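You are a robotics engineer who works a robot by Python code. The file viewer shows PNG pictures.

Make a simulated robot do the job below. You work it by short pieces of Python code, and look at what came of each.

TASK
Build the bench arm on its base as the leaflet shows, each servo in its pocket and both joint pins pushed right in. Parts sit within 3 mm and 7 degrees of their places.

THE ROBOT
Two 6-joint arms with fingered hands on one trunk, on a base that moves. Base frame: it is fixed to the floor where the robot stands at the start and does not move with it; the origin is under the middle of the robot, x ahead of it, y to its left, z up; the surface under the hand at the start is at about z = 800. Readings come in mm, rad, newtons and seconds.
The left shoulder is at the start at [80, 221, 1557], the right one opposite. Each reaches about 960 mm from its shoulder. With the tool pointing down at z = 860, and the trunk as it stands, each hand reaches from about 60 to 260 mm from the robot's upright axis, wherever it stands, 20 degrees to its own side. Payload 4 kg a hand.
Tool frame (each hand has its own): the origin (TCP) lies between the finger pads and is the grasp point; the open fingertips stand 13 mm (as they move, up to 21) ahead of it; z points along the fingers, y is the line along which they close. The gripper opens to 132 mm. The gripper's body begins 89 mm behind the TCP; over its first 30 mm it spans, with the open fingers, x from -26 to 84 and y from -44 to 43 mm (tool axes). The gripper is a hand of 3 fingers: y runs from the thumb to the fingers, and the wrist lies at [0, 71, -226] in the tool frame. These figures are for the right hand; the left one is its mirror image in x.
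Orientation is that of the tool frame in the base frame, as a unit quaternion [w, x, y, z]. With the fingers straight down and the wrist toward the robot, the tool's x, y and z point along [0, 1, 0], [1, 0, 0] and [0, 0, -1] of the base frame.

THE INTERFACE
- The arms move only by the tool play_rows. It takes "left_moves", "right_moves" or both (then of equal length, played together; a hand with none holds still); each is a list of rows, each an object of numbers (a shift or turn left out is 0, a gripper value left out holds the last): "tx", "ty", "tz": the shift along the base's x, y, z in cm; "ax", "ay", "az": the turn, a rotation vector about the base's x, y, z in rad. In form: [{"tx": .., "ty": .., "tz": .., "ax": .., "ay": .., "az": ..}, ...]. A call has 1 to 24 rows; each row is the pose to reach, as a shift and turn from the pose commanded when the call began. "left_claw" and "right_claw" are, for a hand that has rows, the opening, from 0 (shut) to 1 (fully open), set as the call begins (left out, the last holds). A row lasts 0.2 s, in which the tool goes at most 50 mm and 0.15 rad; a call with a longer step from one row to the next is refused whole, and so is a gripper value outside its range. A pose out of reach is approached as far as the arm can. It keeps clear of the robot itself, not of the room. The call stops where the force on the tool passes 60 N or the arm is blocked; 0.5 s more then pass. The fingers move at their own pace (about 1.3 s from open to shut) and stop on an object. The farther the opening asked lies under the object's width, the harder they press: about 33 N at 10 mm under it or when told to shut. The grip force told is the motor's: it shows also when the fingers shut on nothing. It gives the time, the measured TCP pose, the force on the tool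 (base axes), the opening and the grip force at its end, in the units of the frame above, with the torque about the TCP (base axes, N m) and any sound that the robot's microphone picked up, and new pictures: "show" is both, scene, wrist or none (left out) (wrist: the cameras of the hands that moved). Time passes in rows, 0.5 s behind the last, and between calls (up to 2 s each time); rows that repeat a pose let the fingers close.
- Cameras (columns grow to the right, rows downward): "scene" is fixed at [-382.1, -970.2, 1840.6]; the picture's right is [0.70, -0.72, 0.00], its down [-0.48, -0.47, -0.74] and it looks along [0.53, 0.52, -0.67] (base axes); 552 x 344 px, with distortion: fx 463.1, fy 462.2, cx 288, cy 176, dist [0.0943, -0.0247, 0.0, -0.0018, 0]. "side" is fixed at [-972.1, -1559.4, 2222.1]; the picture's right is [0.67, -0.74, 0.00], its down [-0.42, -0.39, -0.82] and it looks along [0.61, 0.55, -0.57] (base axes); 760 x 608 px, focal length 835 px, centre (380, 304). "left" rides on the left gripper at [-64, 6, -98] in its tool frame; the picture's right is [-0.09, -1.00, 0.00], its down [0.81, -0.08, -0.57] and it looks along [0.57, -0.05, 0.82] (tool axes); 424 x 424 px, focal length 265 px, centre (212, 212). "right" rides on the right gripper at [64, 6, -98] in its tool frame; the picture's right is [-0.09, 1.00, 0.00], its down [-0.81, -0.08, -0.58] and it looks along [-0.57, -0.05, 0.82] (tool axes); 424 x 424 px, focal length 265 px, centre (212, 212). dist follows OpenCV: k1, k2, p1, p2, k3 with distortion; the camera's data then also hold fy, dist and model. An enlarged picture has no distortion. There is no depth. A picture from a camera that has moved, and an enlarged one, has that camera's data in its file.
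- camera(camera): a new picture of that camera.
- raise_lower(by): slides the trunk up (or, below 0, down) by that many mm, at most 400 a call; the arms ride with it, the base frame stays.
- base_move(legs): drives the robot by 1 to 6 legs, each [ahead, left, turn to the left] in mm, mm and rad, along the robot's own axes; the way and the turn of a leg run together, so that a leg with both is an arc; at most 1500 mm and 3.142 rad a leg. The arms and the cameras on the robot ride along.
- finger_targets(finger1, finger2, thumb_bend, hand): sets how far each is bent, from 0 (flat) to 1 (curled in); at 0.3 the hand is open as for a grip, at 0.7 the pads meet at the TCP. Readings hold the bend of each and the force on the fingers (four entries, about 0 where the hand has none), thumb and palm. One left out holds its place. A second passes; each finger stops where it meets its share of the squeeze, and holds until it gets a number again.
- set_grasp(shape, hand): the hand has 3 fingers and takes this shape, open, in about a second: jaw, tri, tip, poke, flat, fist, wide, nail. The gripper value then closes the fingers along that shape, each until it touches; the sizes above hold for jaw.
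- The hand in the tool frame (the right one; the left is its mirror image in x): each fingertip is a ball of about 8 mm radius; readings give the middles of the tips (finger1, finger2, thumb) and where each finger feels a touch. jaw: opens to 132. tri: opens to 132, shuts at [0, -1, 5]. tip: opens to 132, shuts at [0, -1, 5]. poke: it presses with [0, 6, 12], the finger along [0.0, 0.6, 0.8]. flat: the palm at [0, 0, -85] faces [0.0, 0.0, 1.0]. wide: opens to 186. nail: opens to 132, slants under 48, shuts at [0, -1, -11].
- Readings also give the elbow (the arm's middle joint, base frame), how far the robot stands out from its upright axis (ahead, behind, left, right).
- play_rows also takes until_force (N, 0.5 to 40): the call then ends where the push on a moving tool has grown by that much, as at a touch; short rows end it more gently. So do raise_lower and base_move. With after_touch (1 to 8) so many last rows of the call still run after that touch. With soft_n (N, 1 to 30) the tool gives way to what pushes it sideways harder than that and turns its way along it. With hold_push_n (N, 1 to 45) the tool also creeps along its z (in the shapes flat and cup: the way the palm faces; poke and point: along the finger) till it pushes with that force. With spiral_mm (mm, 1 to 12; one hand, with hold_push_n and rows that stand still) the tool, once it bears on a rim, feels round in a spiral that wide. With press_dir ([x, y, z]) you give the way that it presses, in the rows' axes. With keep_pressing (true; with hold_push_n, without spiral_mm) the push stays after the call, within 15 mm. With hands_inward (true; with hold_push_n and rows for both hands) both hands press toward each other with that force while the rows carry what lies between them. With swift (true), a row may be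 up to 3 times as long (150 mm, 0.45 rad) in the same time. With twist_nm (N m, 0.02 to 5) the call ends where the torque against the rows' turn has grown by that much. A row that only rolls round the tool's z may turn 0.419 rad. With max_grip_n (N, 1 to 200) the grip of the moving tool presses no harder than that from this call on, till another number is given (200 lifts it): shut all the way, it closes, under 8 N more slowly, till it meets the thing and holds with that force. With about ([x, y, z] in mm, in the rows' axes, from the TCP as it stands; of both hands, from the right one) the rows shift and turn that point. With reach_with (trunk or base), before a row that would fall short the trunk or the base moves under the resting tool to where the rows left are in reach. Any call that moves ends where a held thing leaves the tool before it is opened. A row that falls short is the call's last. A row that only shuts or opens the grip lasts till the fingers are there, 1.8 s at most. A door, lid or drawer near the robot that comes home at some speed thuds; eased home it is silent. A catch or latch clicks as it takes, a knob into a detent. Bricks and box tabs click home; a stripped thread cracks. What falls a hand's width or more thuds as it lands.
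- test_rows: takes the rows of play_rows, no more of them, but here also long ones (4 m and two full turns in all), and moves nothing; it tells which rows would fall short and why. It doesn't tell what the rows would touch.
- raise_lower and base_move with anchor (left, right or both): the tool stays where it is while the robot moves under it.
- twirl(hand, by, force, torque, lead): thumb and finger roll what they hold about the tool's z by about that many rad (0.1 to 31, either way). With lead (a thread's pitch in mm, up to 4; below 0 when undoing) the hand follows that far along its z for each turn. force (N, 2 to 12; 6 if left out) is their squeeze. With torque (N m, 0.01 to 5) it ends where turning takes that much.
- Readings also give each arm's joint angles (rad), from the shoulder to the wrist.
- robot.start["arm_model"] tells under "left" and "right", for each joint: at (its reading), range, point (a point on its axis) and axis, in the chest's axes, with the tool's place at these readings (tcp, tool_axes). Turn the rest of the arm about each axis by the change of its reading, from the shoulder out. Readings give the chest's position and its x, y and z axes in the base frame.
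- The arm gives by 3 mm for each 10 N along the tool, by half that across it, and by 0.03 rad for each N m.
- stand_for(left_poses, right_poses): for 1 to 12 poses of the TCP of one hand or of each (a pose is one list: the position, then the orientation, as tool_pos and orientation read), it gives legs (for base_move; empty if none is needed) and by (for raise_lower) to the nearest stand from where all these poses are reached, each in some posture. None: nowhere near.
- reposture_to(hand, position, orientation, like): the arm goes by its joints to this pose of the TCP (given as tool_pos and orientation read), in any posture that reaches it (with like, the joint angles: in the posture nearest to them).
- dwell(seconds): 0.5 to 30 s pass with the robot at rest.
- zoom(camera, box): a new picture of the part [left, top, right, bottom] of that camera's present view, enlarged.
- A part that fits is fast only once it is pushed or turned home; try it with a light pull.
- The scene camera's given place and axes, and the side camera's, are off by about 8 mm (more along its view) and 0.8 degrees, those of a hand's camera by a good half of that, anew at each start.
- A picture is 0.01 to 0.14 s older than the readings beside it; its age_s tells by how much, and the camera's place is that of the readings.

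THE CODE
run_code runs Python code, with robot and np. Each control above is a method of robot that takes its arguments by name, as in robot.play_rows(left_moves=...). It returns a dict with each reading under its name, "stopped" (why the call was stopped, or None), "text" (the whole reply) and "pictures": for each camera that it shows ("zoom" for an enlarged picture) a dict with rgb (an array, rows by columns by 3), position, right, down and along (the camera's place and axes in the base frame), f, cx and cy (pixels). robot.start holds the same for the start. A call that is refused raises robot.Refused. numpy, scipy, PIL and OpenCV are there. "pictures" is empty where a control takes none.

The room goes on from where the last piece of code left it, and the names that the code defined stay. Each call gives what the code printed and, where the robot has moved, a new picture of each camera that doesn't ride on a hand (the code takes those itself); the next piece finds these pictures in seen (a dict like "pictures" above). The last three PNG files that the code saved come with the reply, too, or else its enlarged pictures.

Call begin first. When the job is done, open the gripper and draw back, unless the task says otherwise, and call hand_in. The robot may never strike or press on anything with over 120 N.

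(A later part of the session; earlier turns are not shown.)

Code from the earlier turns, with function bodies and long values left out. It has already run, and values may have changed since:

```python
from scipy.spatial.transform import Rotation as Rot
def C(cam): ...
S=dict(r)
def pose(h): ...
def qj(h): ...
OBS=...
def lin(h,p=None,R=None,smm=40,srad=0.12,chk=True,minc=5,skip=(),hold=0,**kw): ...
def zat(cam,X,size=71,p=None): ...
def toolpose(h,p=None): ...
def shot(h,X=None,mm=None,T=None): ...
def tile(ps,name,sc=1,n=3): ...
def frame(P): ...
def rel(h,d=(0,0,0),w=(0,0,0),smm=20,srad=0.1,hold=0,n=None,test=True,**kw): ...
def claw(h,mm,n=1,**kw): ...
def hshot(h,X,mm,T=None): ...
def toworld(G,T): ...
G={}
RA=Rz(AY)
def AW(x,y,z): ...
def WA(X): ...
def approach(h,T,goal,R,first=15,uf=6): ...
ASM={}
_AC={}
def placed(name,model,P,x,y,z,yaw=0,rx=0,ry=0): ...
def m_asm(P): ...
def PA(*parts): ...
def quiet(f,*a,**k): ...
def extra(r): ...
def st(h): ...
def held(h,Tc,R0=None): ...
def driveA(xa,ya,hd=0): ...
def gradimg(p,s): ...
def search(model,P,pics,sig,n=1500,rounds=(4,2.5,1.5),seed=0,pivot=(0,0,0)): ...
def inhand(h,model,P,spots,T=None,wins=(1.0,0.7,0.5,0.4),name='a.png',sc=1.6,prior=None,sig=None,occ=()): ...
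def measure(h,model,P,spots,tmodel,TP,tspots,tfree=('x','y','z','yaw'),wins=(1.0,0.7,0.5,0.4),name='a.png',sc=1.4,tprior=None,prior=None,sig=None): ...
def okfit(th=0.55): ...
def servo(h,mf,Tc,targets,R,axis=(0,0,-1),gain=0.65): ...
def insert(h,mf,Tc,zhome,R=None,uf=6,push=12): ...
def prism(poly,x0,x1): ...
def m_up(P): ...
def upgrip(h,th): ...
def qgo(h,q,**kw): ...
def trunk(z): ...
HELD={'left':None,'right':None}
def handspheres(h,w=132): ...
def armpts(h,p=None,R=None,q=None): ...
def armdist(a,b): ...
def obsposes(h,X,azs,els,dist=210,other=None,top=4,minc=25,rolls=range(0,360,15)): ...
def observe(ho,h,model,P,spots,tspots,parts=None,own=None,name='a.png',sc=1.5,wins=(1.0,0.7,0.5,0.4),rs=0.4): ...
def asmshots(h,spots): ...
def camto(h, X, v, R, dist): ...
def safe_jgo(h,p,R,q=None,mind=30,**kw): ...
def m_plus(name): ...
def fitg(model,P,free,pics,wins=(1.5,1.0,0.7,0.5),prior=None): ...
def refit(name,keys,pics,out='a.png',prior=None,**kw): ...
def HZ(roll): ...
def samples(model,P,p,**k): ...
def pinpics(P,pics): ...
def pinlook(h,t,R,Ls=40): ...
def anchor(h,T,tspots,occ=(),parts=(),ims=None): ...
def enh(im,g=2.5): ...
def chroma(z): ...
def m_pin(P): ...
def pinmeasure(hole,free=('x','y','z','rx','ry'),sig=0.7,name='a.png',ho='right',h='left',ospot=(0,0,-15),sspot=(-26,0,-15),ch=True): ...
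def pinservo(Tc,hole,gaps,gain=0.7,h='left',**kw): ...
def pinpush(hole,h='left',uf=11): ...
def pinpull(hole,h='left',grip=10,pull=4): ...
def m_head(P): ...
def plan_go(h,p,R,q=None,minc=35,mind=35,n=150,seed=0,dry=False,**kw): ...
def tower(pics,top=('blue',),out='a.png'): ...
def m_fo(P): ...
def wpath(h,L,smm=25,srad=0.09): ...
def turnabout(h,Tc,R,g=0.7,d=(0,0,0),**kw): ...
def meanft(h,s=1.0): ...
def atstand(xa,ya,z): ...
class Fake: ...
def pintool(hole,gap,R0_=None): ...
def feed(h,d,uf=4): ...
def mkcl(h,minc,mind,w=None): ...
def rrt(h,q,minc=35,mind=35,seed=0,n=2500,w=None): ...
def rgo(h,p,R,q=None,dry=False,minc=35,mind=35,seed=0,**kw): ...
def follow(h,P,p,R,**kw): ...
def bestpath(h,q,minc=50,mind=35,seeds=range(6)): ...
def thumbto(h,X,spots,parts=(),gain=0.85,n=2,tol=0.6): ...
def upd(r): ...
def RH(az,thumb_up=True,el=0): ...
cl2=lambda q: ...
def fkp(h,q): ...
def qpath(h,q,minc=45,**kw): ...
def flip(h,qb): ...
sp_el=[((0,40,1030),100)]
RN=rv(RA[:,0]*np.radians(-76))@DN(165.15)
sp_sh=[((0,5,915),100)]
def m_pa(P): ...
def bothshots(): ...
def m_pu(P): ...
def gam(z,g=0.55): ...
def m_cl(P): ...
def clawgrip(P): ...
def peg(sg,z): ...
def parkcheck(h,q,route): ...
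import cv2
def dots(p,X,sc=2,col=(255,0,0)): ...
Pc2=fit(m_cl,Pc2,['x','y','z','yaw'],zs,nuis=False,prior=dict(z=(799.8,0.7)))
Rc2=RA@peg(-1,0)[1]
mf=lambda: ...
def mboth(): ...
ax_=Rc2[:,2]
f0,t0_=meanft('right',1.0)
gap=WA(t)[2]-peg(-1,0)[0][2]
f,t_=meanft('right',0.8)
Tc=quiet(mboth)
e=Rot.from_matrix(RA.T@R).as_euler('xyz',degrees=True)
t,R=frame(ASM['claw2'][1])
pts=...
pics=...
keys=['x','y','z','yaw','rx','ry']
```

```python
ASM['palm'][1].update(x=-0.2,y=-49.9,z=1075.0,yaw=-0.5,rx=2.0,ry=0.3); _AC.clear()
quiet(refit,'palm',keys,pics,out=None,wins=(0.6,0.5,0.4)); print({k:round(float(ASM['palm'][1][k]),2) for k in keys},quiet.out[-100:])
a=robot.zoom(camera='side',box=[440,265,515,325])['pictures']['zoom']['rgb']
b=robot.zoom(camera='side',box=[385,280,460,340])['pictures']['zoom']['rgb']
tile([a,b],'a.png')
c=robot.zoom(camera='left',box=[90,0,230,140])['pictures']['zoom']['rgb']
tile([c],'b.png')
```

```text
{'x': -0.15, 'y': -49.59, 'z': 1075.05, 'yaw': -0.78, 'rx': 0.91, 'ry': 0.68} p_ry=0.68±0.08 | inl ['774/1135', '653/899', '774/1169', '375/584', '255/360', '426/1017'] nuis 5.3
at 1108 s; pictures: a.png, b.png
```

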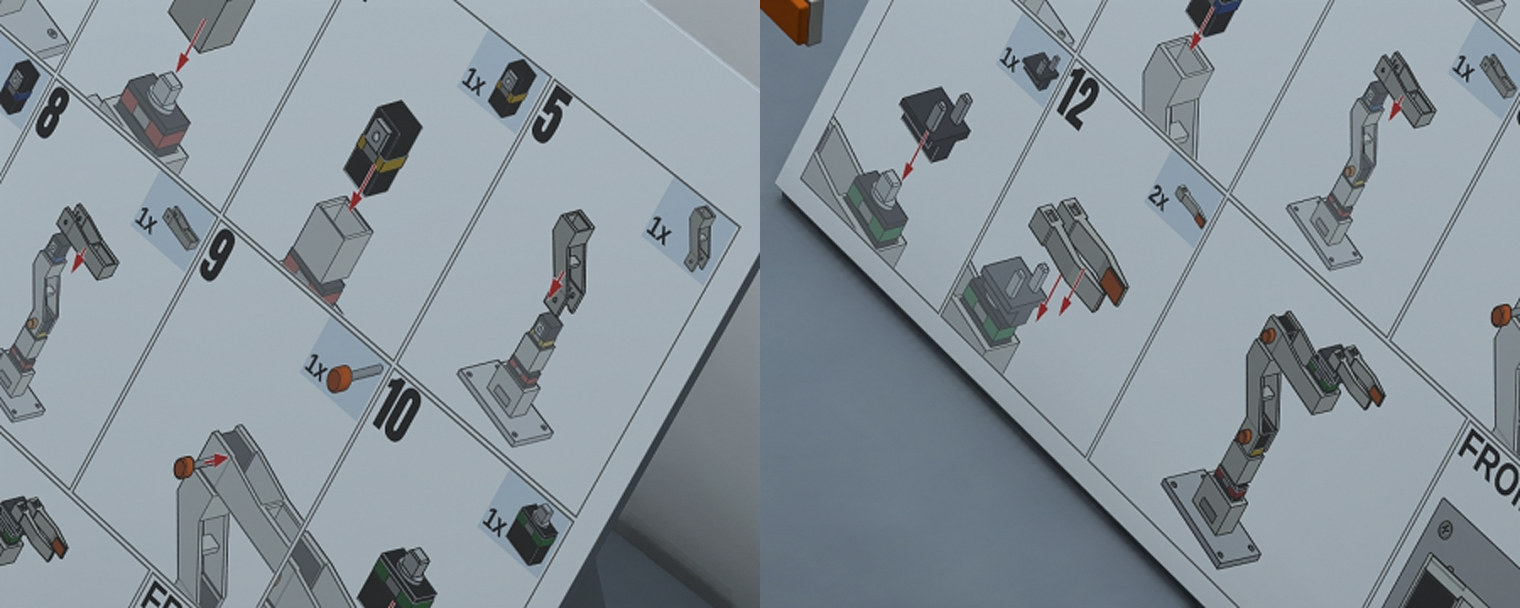

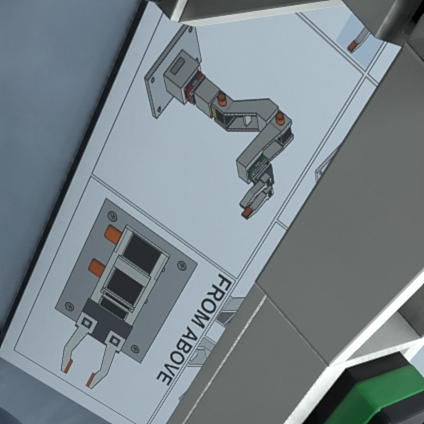

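```python
print(ASM.keys())
for k in ASM:
    if 'pin' in k: print(k,ASM[k][0].__name__,{a:(round(float(b),2) if np.isscalar(b) else b) for a,b in ASM[k][1].items()})
print(sp_el,sp_sh)
for k in('fore','upper'): print(k,{a:(round(float(b),2) if np.isscalar(b) else b) for a,b in ASM[k][1].items()})
T=toolpose('right')
zs=[hshot('right',AW(-24,46,1030),45,T),hshot('right',AW(-24,0,924),45,T)]
tile([z['rgb'] for z in zs]+[C('right')['rgb'],C('left')['rgb']],'a.png')
```

```text
dict_keys(['base', 'red', 'turret', 'yellow', 'upper', 'pin1', 'blue', 'fore', 'pin2', 'green', 'palm', 'claw1', 'claw2'])
pin1 m_head {'x': -26.5, 'y': 0.0, 'z': 924.0, 'yaw': 0.0, 'rx': 0.0, 'ry': 0.0}
pin2 m_head {'x': -26.2, 'y': 46.0, 'z': 1030.0, 'yaw': 0.0, 'rx': 0.0, 'ry': 0.0}
[((0, 40, 1030), 100)] [((0, 5, 915), 100)]
fore {'W': 53.29, 'f': 32.24, 'z1': 15.0, 'z0': -15.0, 'y1': 68.43, 'y2': 123.05, 'zt': 8.65, 'yc': 95.76, 'wi': 40.19, 'wf': 34.71, 'r': 3.4, 'px': 30.73, 'py': 46.78, 'd': 19.65, 'yaw': -0.3, 'rx': -0.2, 'ry': -0.3, 'x': 0.5, 'y': 46.0, 'z': 1030.0}
upper {'W': 53.12, 'o': 45.46, 'b': 37.96, 'zt': 85.89, 'zb': 62.13, 'f': 31.8, 'z1': 14.73, 'z0': -15.11, 'wi': 39.8, 'wf': 34.14, 'sl': 16.4, 'ws': 46.6, 'r': 3.27, 'px': 34.51, 'py': 30.42, 'd': 17.6, 'x': 0.3, 'y': 0.1, 'z': 923.9, 'yaw': 0.0, 'rx': -0.3, 'ry': 0.0}
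at 1108 s; pictures: a.png
```

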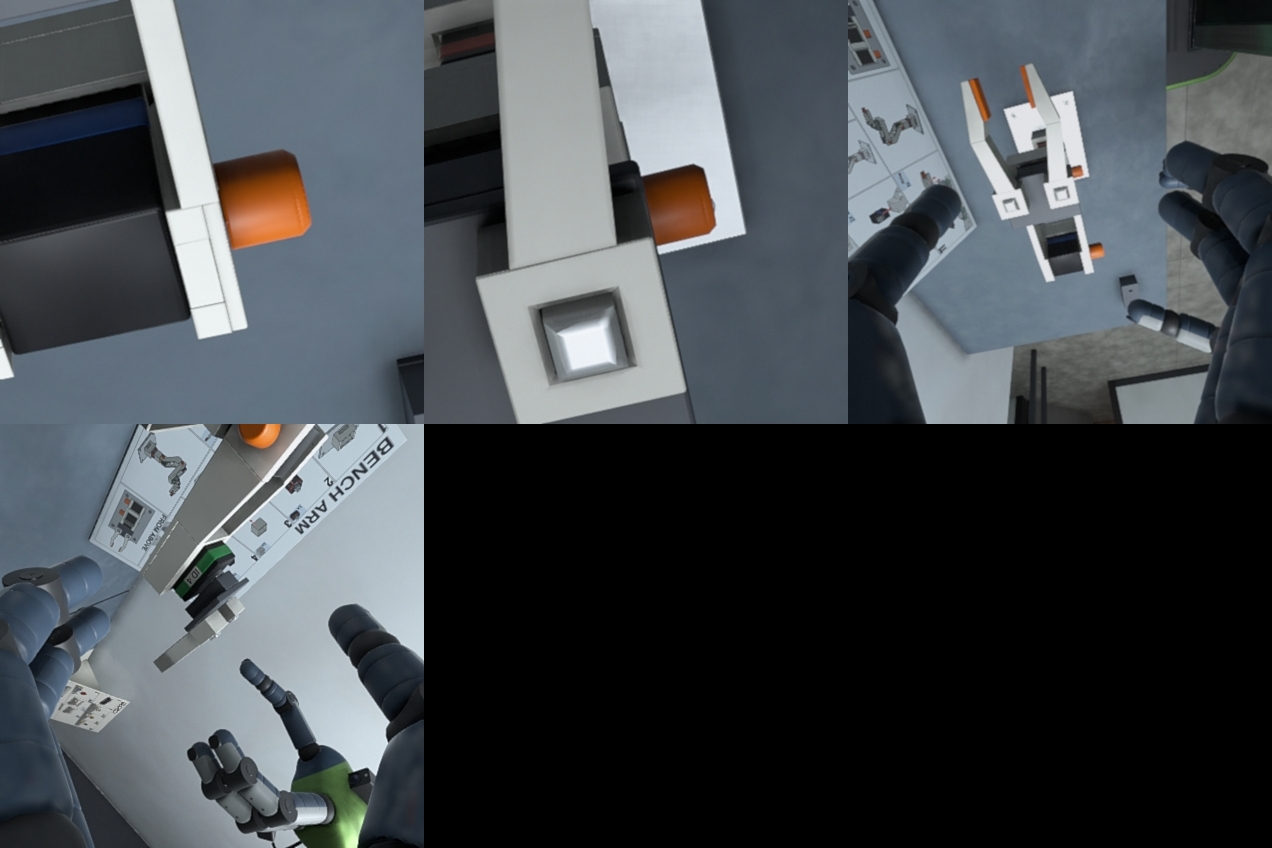

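```python
rel('right',(0,0,15),smm=15)
qpath('right',[0.2,-0.1,0,2.2,-0.5,-1.5,-2.2],minc=45); st('right')
ob=obsposes('left',AW(-27,30,985),azs=(-89,),els=(-10,0,10,20,30),dist=200,top=8,minc=30)
```

```text
via [ 0.2 -0.1  0.   2.2 -0.5 -1.5 -2.2] [  31. -466. 1122.]
path n 11 margin 0.26 jump 0.09 qend [ 0.19 -0.09  0.    2.19 -0.51 -1.49 -2.19] {'table': 302, 'leaf': 216, 'asm': 55, 'pins': 572, 'wall': 293}
right pos [ 272.3 -709.  1120.5] A [  33.39 -464.48 1120.5 ] yaw 96.6 z [0.214, -0.021, -0.977] F_A [-0.24  0.14  0.5 ] T [-0.01, 0.01, 0.04] w 91.5 gf 0.0 q [ 0.2  -0.1   0.    2.2  -0.5  -1.5  -2.19]
az -89 el 0 roll 75 m 0.39 cl 52 arm 311 [ 0.54  0.09  0.    1.35 -2.4   1.62  0.05] [-30.97 112.81 982.25]
az -89 el 0 roll 90 m 0.48 cl 47 arm 311 [ 0.58 -0.    0.    1.46 -2.27  1.52 -0.14] [-30.17 112.83 981.68]
az -89 el -10 roll 75 m 0.42 cl 48 arm 311 [ 0.6   0.13  0.    1.15 -2.22  1.58 -0.12] [-30.65 111.04 967.66]
az -89 el -10 roll 60 m 0.36 cl 55 arm 311 [ 0.55  0.23  0.    0.98 -2.34  1.65  0.02] [-31.35 111.15 968.33]
az -89 el -10 roll 90 m 0.49 cl 45 arm 311 [ 0.65  0.04  0.    1.26 -2.08  1.52 -0.31] [-29.8  110.97 967.19]
az -89 el 10 roll 90 m 0.38 cl 48 arm 311 [ 0.5  -0.02  0.    1.61 -2.48  1.56  0.04] [-30.54 112.1  996.35]
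az -89 el 10 roll 105 m 0.52 cl 41 arm 310 [ 0.55 -0.1   0.    1.69 -2.34  1.45 -0.18] [-29.67 112.19 995.92]
az -89 el -10 roll 105 m 0.53 cl 41 arm 311 [ 0.71 -0.03  0.    1.31 -1.91  1.47 -0.54] [-28.85 110.95 966.95]
at 1112 s; pictures: scene, side
```

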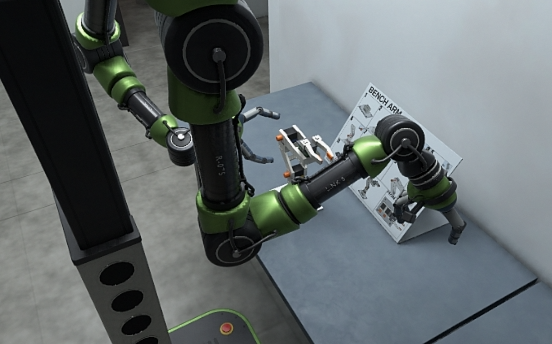

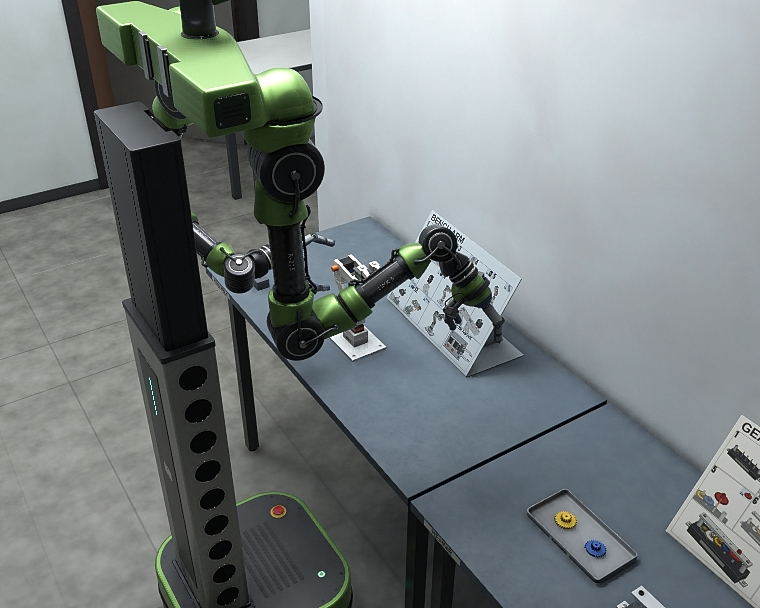

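```python
print((RA.T@RN).round(2))
ob=obsposes('left',AW(-27,30,985),azs=(-89,),els=(-10,0,10,20,30),dist=215,top=0,minc=30)
ob=[o for o in ob if o[7][5]<0]
for t in ob[:10]: print('az %d el %d roll %d m %.2f cl %d arm %d'%t[1:7],t[7],WA(t[8]),(RA.T@t[9])[:,1:].T.round(2).tolist())
print(qj('left'))
```

```text
[[-0.   -1.   -0.  ]
 [-0.24  0.   -0.97]
 [ 0.97 -0.   -0.24]]
az -89 el -10 roll 105 m 0.42 cl 54 arm 311 [ 0.74  0.    0.    1.26  1.22 -1.5   2.58] [-29.11 125.72 964.35] [[-1.0, 0.04, 0.04], [-0.05, -0.91, -0.42]]
az -89 el -10 roll 120 m 0.51 cl 52 arm 311 [ 0.79 -0.05  0.    1.26  1.41 -1.5   2.33] [-28.14 125.74 964.36] [[-0.98, -0.0, -0.22], [0.1, -0.9, -0.42]]
az -89 el 0 roll 120 m 0.51 cl 52 arm 308 [ 0.74 -0.11  0.    1.51  1.21 -1.44  2.49] [-28.55 127.86 981.26] [[-0.99, 0.04, -0.11], [0.04, -0.82, -0.57]]
az -89 el -10 roll 135 m 0.45 cl 54 arm 311 [ 0.84 -0.06  0.    1.19  1.59 -1.56  2.06] [-27.2  125.8  964.62] [[-0.89, -0.04, -0.46], [0.24, -0.89, -0.38]]
az -89 el 0 roll 135 m 0.54 cl 51 arm 299 [ 0.8  -0.15  0.    1.47  1.41 -1.47  2.21] [-27.59 127.88 981.43] [[-0.93, 0.04, -0.37], [0.18, -0.82, -0.55]]
az -89 el 10 roll 135 m 0.62 cl 48 arm 286 [ 0.71 -0.21  0.    1.71  1.19 -1.39  2.38] [-28.   127.02 998.38] [[-0.97, 0.08, -0.24], [0.12, -0.71, -0.7]]
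az -89 el 0 roll 150 m 0.46 cl 50 arm 297 [ 0.85 -0.15  0.    1.38  1.59 -1.55  1.92] [-26.7  127.89 981.85] [[-0.8, 0.04, -0.59], [0.32, -0.81, -0.49]]
az -89 el 10 roll 150 m 0.57 cl 44 arm 278 [ 0.78 -0.23  0.    1.65  1.4  -1.44  2.08] [-27.07 126.98 998.68] [[-0.87, 0.12, -0.48], [0.26, -0.71, -0.65]]
az -89 el 20 roll 135 m 0.40 cl 47 arm 284 [ 0.59 -0.24  0.    1.9   0.92 -1.33  2.61] [ -28.46  123.24 1014.96] [[-0.99, 0.07, -0.09], [0.03, -0.57, -0.82]]
az -89 el 20 roll 150 m 0.68 cl 40 arm 272 [ 0.67 -0.29  0.    1.87  1.15 -1.33  2.28] [ -27.49  123.19 1015.13] [[-0.93, 0.16, -0.33], [0.18, -0.58, -0.8]]
[-1.26 -0.73  0.    2.   -1.75 -1.46 -0.67]
at 1112 s; pictures: none, as the robot has not moved
```

```python
o=ob[2]
lin('left',pose('left')[0]+RA@[-40,35,0],None,smm=20,minc=40)
P=bestpath('left',o[7],minc=48,mind=45)
follow('left',P,o[8],o[9]); st('left')
T=toolpose('left'); print(WA(np.array(shot('left')['position'])))
zs=[hshot('left',AW(-24,46,1030),45,T),hshot('left',AW(-24,0,924),45,T)]
tile([z['rgb'] for z in zs]+[C('left')['rgb']],'a.png')
```

```text
via [ 0.4  -0.3   0.    1.71  0.4  -1.74  1.49] [-172.  170.  886.]
  via [ 0.58 -0.14  0.    1.52  0.84 -1.48  2.14] [-78. 137. 901.]
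  via [ 0.74 -0.11  0.    1.51  1.21 -1.44  2.49] [-26. 128. 981.]
path n 38 margin 0.11 jump 0.15 qend [ 0.4  -0.29  0.    1.69  0.41 -1.74  1.49] {'table': 49, 'leaf': 290, 'asm': 56, 'pins': 156, 'wall': 441}
path n 10 margin 0.31 jump 0.08 qend [ 0.58 -0.13  0.    1.51  0.85 -1.47  2.14] {'table': 56, 'leaf': 226, 'asm': 57, 'pins': 159, 'wall': 389}
path n 6 margin 0.51 jump 0.07 qend [ 0.74 -0.11  0.    1.51  1.21 -1.44  2.49] {'table': 92, 'leaf': 220, 'asm': 46, 'pins': 173, 'wall': 354}
left pos [ 366.5 -121.1  979.7] A [-26.23 127.93 979.7 ] yaw 163.0 z [-0.174, -0.799, -0.575] F_A [ 0.8 -0.3  0. ] T [-0.02, 0.0, 0.01] w 99.9 gf 0.0 q [ 0.74 -0.12  0.    1.52  1.21 -1.45  2.49]
[-33.34 240.7  987.51]
at 1127 s; pictures: scene, side, a.png
```

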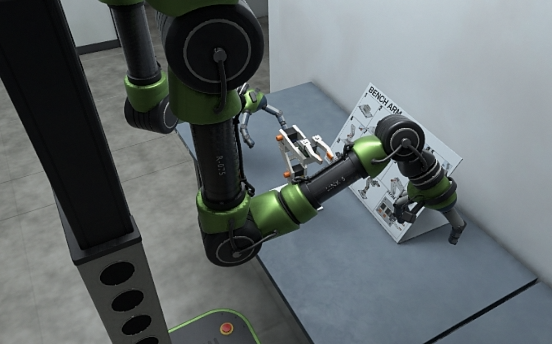

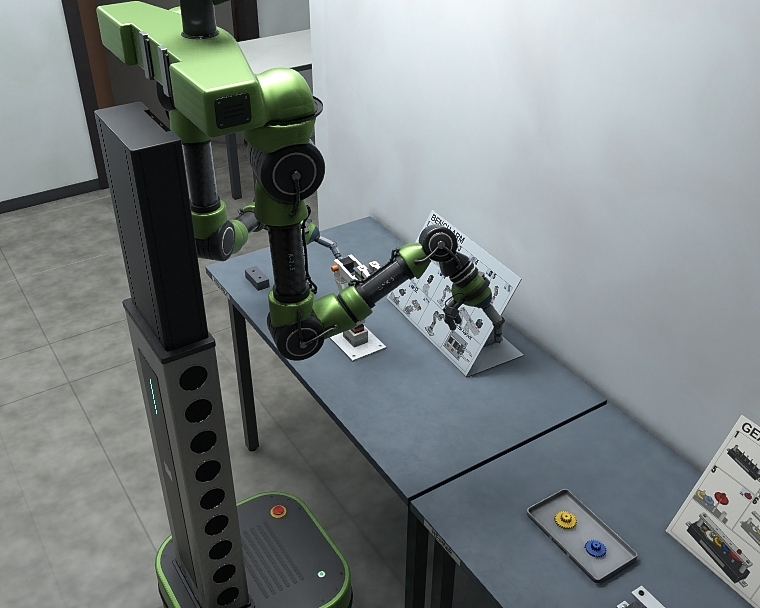

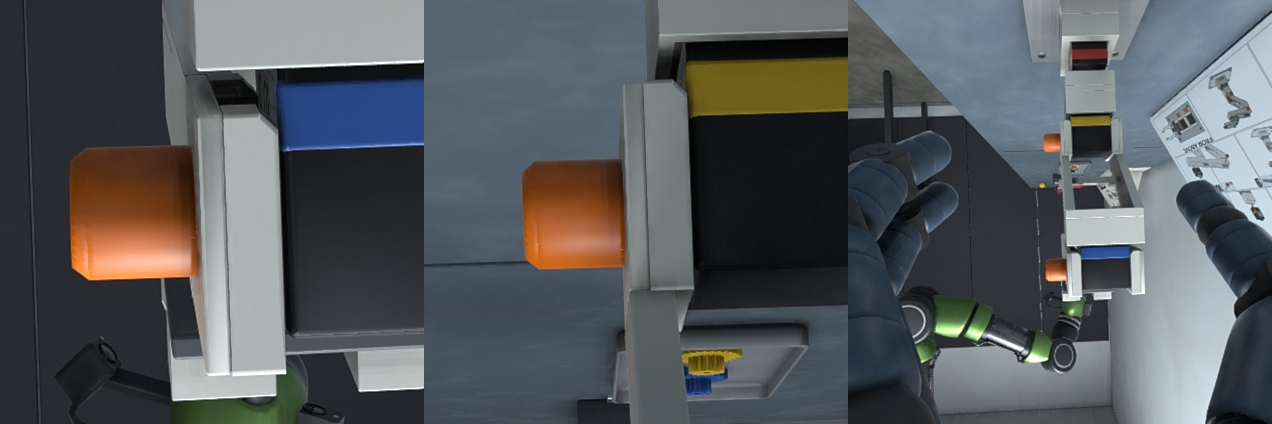

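```python
lin('left',pose('left')[0]+RA@[5.0,-15,0],None,smm=10,minc=25,hold=2)
T=toolpose('left'); print(WA(np.array(shot('left')['position'])))
zs=[hshot('left',AW(-27,46,1030),35,T),hshot('left',AW(-27,0,924),35,T)]
tile([cv2.resize(z['rgb'],None,fx=2,fy=2,interpolation=cv2.INTER_CUBIC) for z in zs],'a.png')
```

```text
[-28.72 226.3  987.49]
at 1128 s; pictures: scene, side, a.png
```

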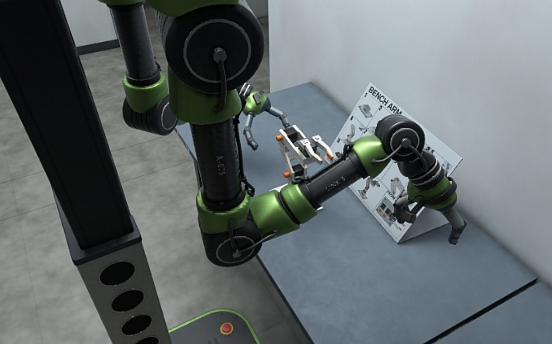

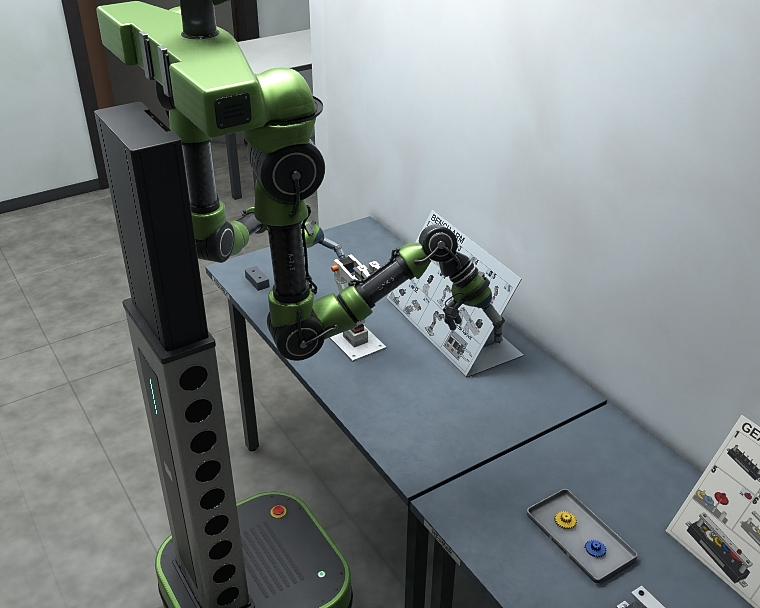

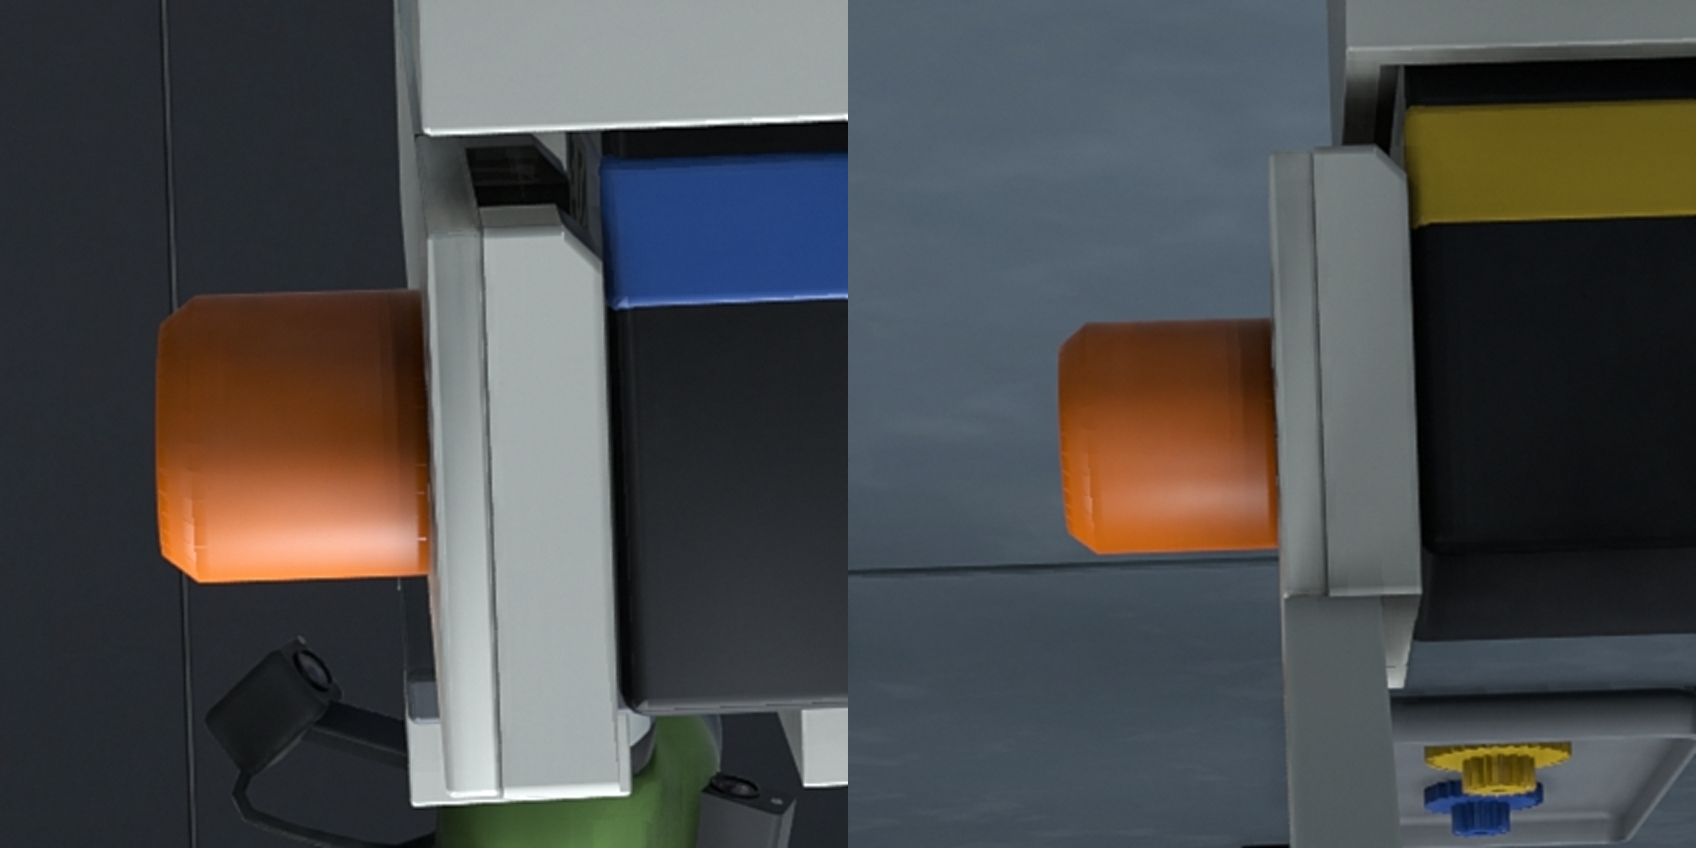

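```python
def looks():
    T=toolpose('left')
    return [hshot('left',AW(-27,46,1030),35,T)['rgb'],hshot('left',AW(-27,0,924),35,T)['rgb'],zat('side',AW(0,-60,1060)+[-8,-6,0],70)['rgb'],zat('scene',AW(0,-60,1060)+[-4,-26,0],70)['rgb']]
L0=looks(); r=upd(robot.dwell(seconds=30)); L1=looks(); print(r['text'][:60],[l for l in r['text'].split('\n') if 'heard' in l])
for a,b in zip(L0,L1):
    ga,gb=[cv2.cvtColor(x,cv2.COLOR_RGB2GRAY).astype(np.float32) for x in(a,b)]
    print(a.shape,np.round(cv2.phaseCorrelate(ga,gb)[0],2),float(np.abs(cv2.GaussianBlur(ga-gb-(ga-gb).mean(),(0,0),1.5)).max()))
tile([L0[2],L1[2],L0[3],L1[3]],'a.png')
```

```text
time: 1158.2
left_tool_pos: [366.8, -136.9, 979.6]
left_orie []
(424, 424, 3) [ 0.51 -0.34] 40.81248092651367
(424, 424, 3) [0.44 0.21] 29.524869918823242
(608, 760, 3) [-0.05  0.71] 33.59312057495117
(347, 552, 3) [-0.    0.02] 11.187809944152832
at 1158 s; pictures: scene, side, a.png
```

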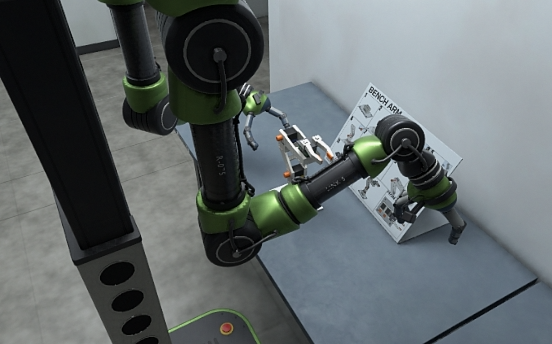

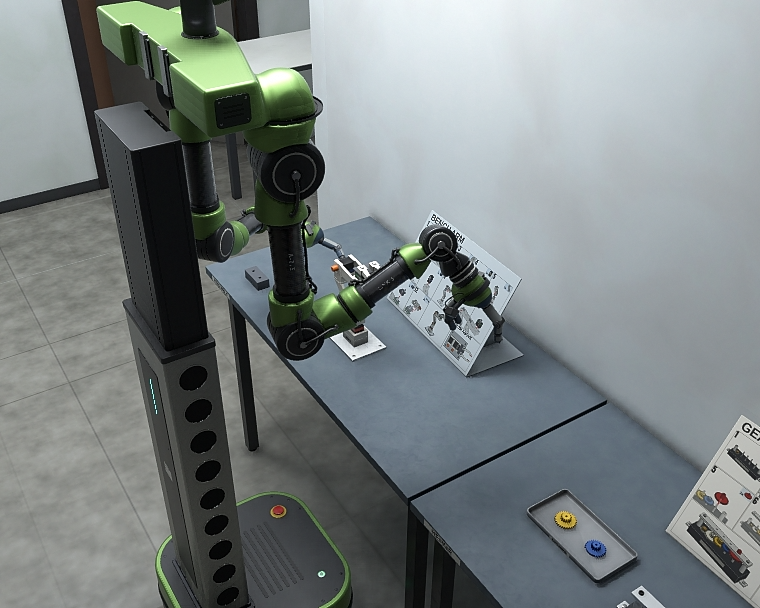

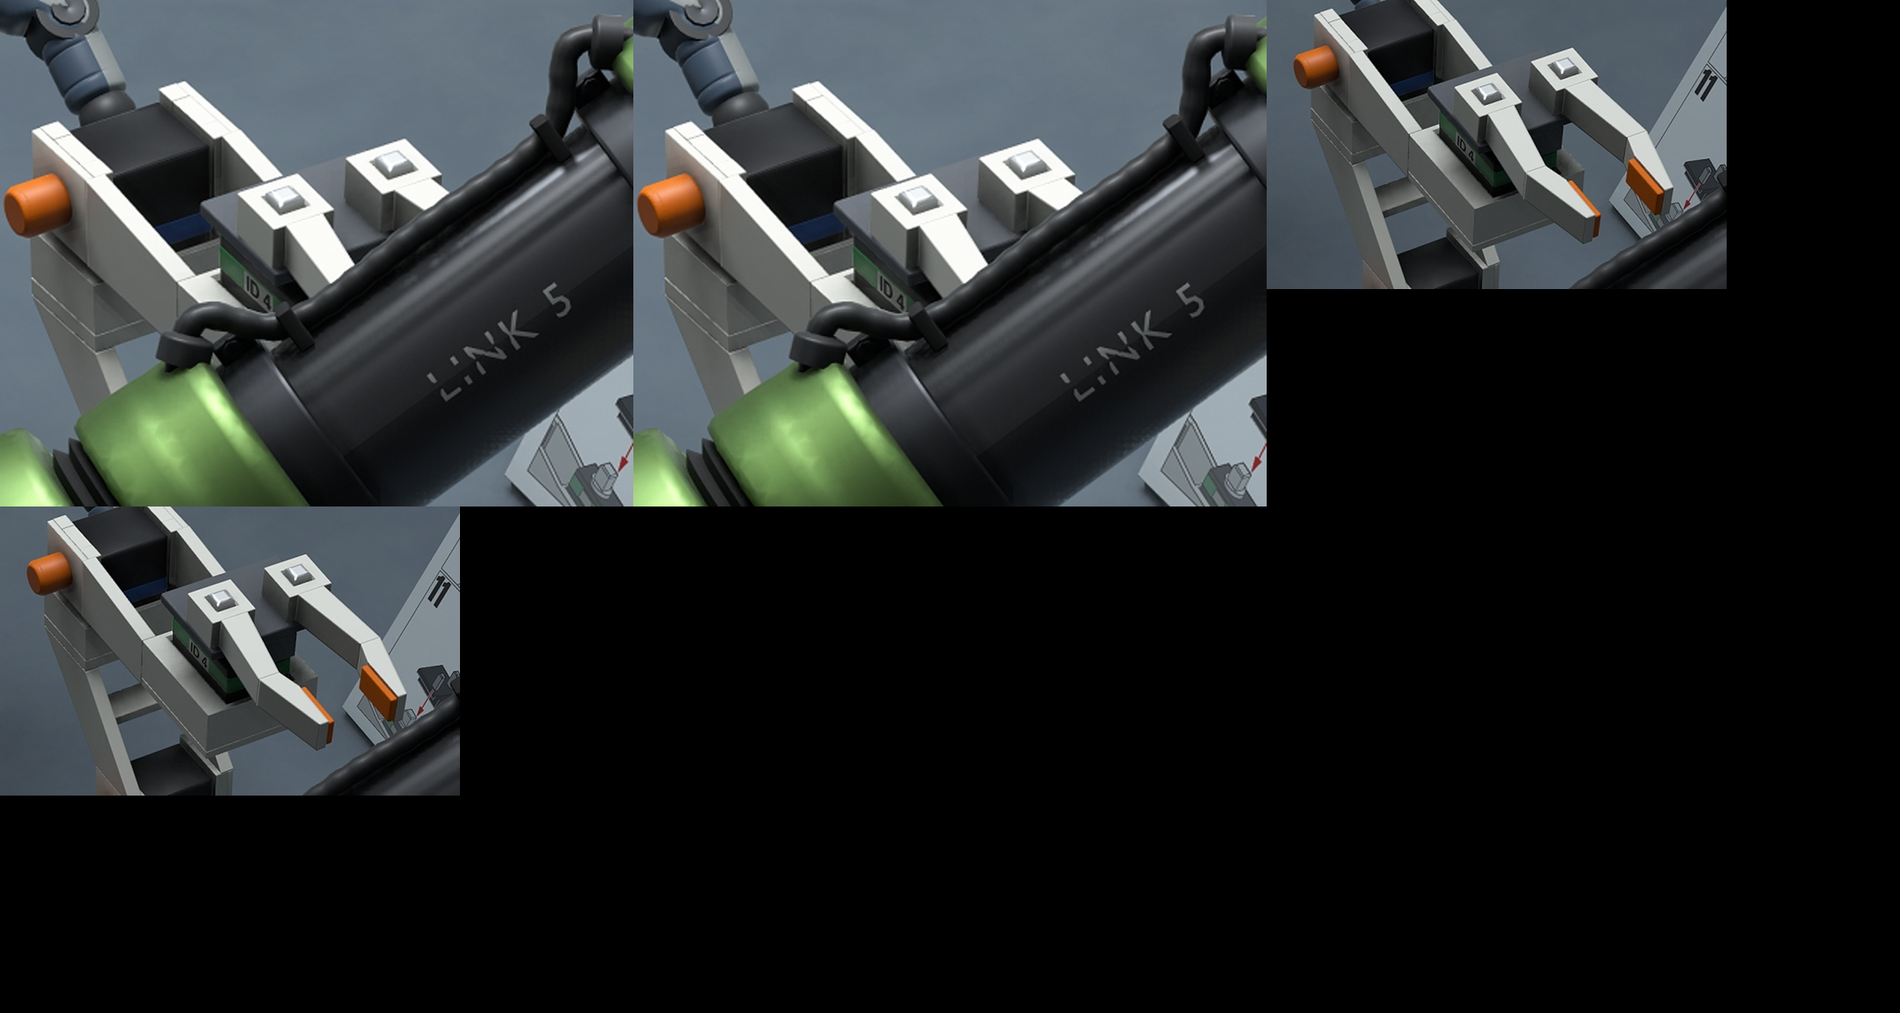

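```python
lin('left',pose('left')[0]+RA@[-10,110,60],None,smm=25,minc=25)
ob=obsposes('right',AW(0,-45,1030),azs=(0,10,20),els=(-10,0,10),dist=250,top=0,minc=45)
ob=[o for o in ob if o[7][5]<0]
for t in ob[:8]: print('az %d el %d roll %d m %.2f cl %d arm %d'%t[1:7],t[7],WA(t[8]))
print(qj('right'))
```

```text
az 20 el 10 roll 105 m 0.47 cl 72 arm 220 [-0.57 -0.64  0.    1.93  0.78 -0.62 -0.76] [-124.04  -86.31 1054.04]
az 20 el 10 roll 90 m 0.50 cl 77 arm 220 [-0.66 -0.65  0.    2.04  0.33 -0.71 -0.48] [-124.24  -86.24 1053.08]
az 20 el 10 roll 30 m 0.42 cl 87 arm 158 [-1.21 -0.46  0.    2.14 -0.69 -1.58 -0.28] [-124.13  -88.18 1049.89]
az 20 el 10 roll 75 m 0.45 cl 82 arm 214 [-0.79 -0.63  0.    2.12 -0.04 -0.88 -0.28] [-124.36  -86.42 1052.13]
az 20 el 10 roll 60 m 0.40 cl 87 arm 207 [-0.94 -0.59  0.    2.16 -0.31 -1.11 -0.19] [-124.38  -86.82 1051.24]
az 20 el 10 roll 45 m 0.39 cl 93 arm 194 [-1.09 -0.53  0.    2.17 -0.51 -1.35 -0.2 ] [-124.3   -87.42 1050.48]
az 20 el 0 roll 75 m 0.42 cl 90 arm 220 [-0.87 -0.64  0.    1.96 -0.26 -0.57 -0.07] [-126.1   -87.05 1029.04]
az 20 el 10 roll 225 m 0.38 cl 91 arm 176 [-1.49 -0.17  0.    1.05 -2.46 -1.58 -1.81] [-121.63  -92.09 1055.67]
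[ 0.2  -0.11  0.    2.21 -0.5  -1.5  -2.2 ]
at 1160 s; pictures: scene, side
```

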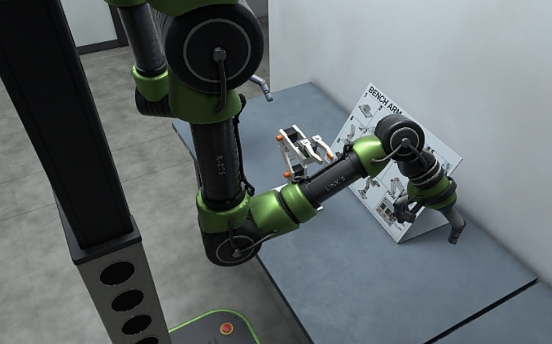

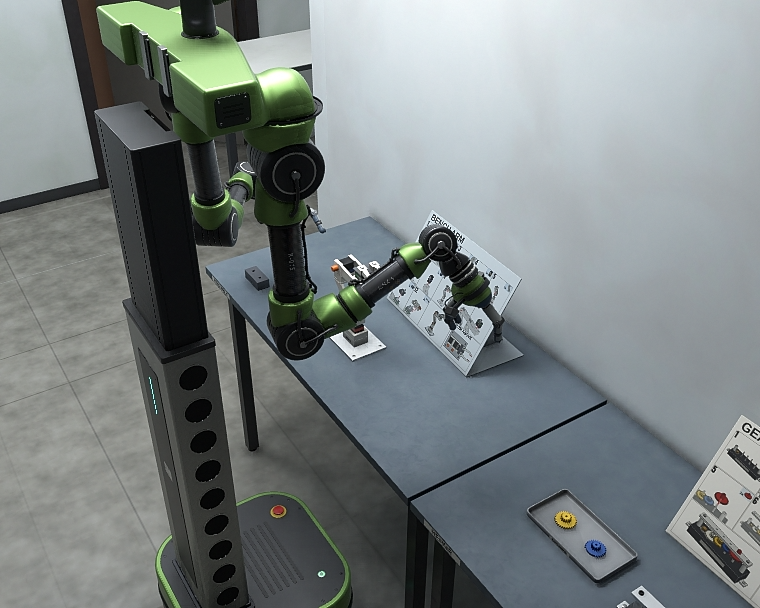

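```python
driveA(-600,-125)
ob=obsposes('right',AW(0,-45,1035),azs=(0,8),els=(0,8),dist=280,top=0,minc=70)
ob=[o for o in ob if o[7][5]<0]
for t in ob[:8]: print('az %d el %d roll %d m %.2f cl %d arm %d'%t[1:7],t[7],WA(t[8]))
```

```text
robot (array([-258.13, -218.51]), np.float64(-14.963157330892114)) [-255.7, -218.3, -0.265] None
A [-605.04 -126.31    0.  ]
az 8 el 8 roll 0 m 0.42 cl 119 arm 148 [-0.93 -0.13  0.    1.87 -0.76 -1.59 -0.41] [-160.41  -65.92 1054.33]
az 8 el 8 roll 75 m 0.49 cl 112 arm 243 [-0.55 -0.36  0.    1.8   0.41 -0.64 -0.35] [-160.14  -63.79 1058.34]
az 8 el 8 roll 15 m 0.57 cl 124 arm 179 [-0.85 -0.2   0.    1.93 -0.57 -1.44 -0.3 ] [-160.45  -65.1  1054.85]
az 8 el 8 roll 60 m 0.68 cl 114 arm 243 [-0.6  -0.34  0.    1.88  0.08 -0.83 -0.23] [-160.28  -63.76 1057.38]
az 8 el 8 roll 30 m 0.61 cl 122 arm 210 [-0.76 -0.26  0.    1.95 -0.38 -1.25 -0.23] [-160.44  -64.44 1055.57]
az 8 el 0 roll 0 m 0.52 cl 117 arm 132 [-1.   -0.16  0.    1.76 -0.91 -1.49 -0.22] [-161.49  -66.22 1031.56]
az 8 el 8 roll 45 m 0.63 cl 117 arm 237 [-0.68 -0.31  0.    1.93 -0.17 -1.04 -0.2 ] [-160.38  -63.98 1056.43]
az 8 el 0 roll 60 m 0.45 cl 121 arm 245 [-0.64 -0.35  0.    1.76 -0.08 -0.6  -0.16] [-161.81  -63.99 1034.54]
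at 1162 s; pictures: scene, side
```

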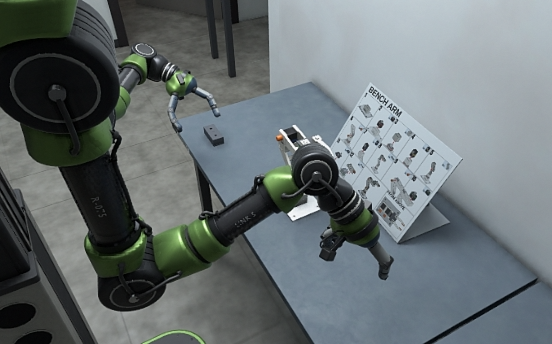

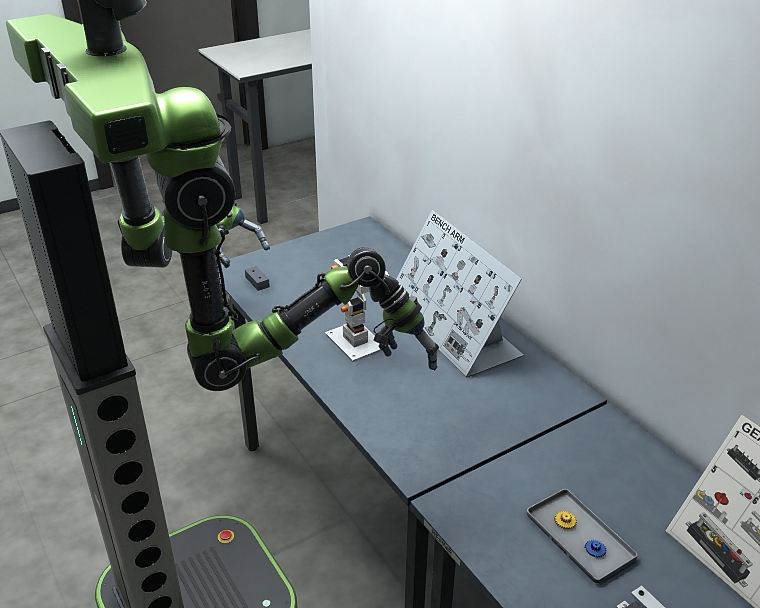

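```python
o=ob[2]
P=bestpath('right',o[7],minc=80,mind=60)
follow('right',P,o[8],o[9]); st('right')
pics=asmshots('right',[((0,-58,1068),80),((0,-112,1078),90),((0,25,1025),110),((0,5,925),120),((0,0,845),120)])
for name,ks in [('fore',['y','z','rx']),('green',['y','z','rx']),('palm',['y','z','rx']),('claw2',['y','z','rx']),('claw1',['y','z','rx']),('upper',['y','z','rx']),('palm',['y','z','rx'])]:
    quiet(refit,name,ks,pics,out=None); print(name,{k:round(float(ASM[name][1][k]),2) for k in keys})
P=refit('claw2',['y','z','rx'],pics)
tile([cv2.resize(C('right')['rgb'][::-1,::-1].copy(),None,fx=2,fy=2,interpolation=cv2.INTER_CUBIC)],'b.png')
```

```text
via [-0.57 -0.22  0.    2.01 -0.55 -1.4  -0.92] [-138. -155. 1048.]
  via [-0.85 -0.2   0.    1.93 -0.57 -1.44 -0.3 ] [-160.  -67. 1055.]
path n 10 margin 0.39 jump 0.16 qend [-0.57 -0.22  0.    2.   -0.56 -1.4  -0.92] {'table': 216, 'leaf': 338, 'asm': 88, 'pins': 521, 'wall': 474}
path n 4 margin 0.57 jump 0.18 qend [-0.85 -0.2   0.    1.94 -0.57 -1.44 -0.3 ] {'table': 212, 'leaf': 358, 'asm': 100, 'pins': 456, 'wall': 510}
right pos [ 187.1 -275.3 1055.2] A [-160.12  -67.1  1055.2 ] yaw 80.8 z [0.79, 0.281, -0.544] F_A [-0.06  0.61  0.1 ] T [-0.01, -0.02, 0.0] w 91.5 gf 0.1 q [-0.86 -0.21  0.    1.95 -0.58 -1.44 -0.29]
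fore {'x': 0.5, 'y': 46.21, 'z': 1030.51, 'yaw': -0.3, 'rx': 0.56, 'ry': -0.3}
green {'x': 0.69, 'y': -49.63, 'z': 1018.6, 'yaw': -0.81, 'rx': 0.11, 'ry': -0.1}
palm {'x': -0.15, 'y': -50.17, 'z': 1074.11, 'yaw': -0.78, 'rx': 0.63, 'ry': 0.68}
claw2 {'x': -18.01, 'y': -68.15, 'z': 1074.51, 'yaw': -0.47, 'rx': 3.9, 'ry': -0.03}
claw1 {'x': 17.76, 'y': -68.46, 'z': 1074.72, 'yaw': -0.37, 'rx': 4.03, 'ry': -0.1}
upper {'x': 0.3, 'y': 0.09, 'z': 924.26, 'yaw': 0.0, 'rx': -0.12, 'ry': 0.0}
palm {'x': -0.15, 'y': -50.31, 'z': 1073.98, 'yaw': -0.78, 'rx': 0.68, 'ry': 0.68}
p_y=-68.15±0.07 p_z=1074.60±0.04 p_rx=3.90±0.05 | inl ['390/622', '255/400', '444/612', '539/737', '466/747'] nuis 3.0
at 1166 s; pictures: scene, side, a.png, b.png
```

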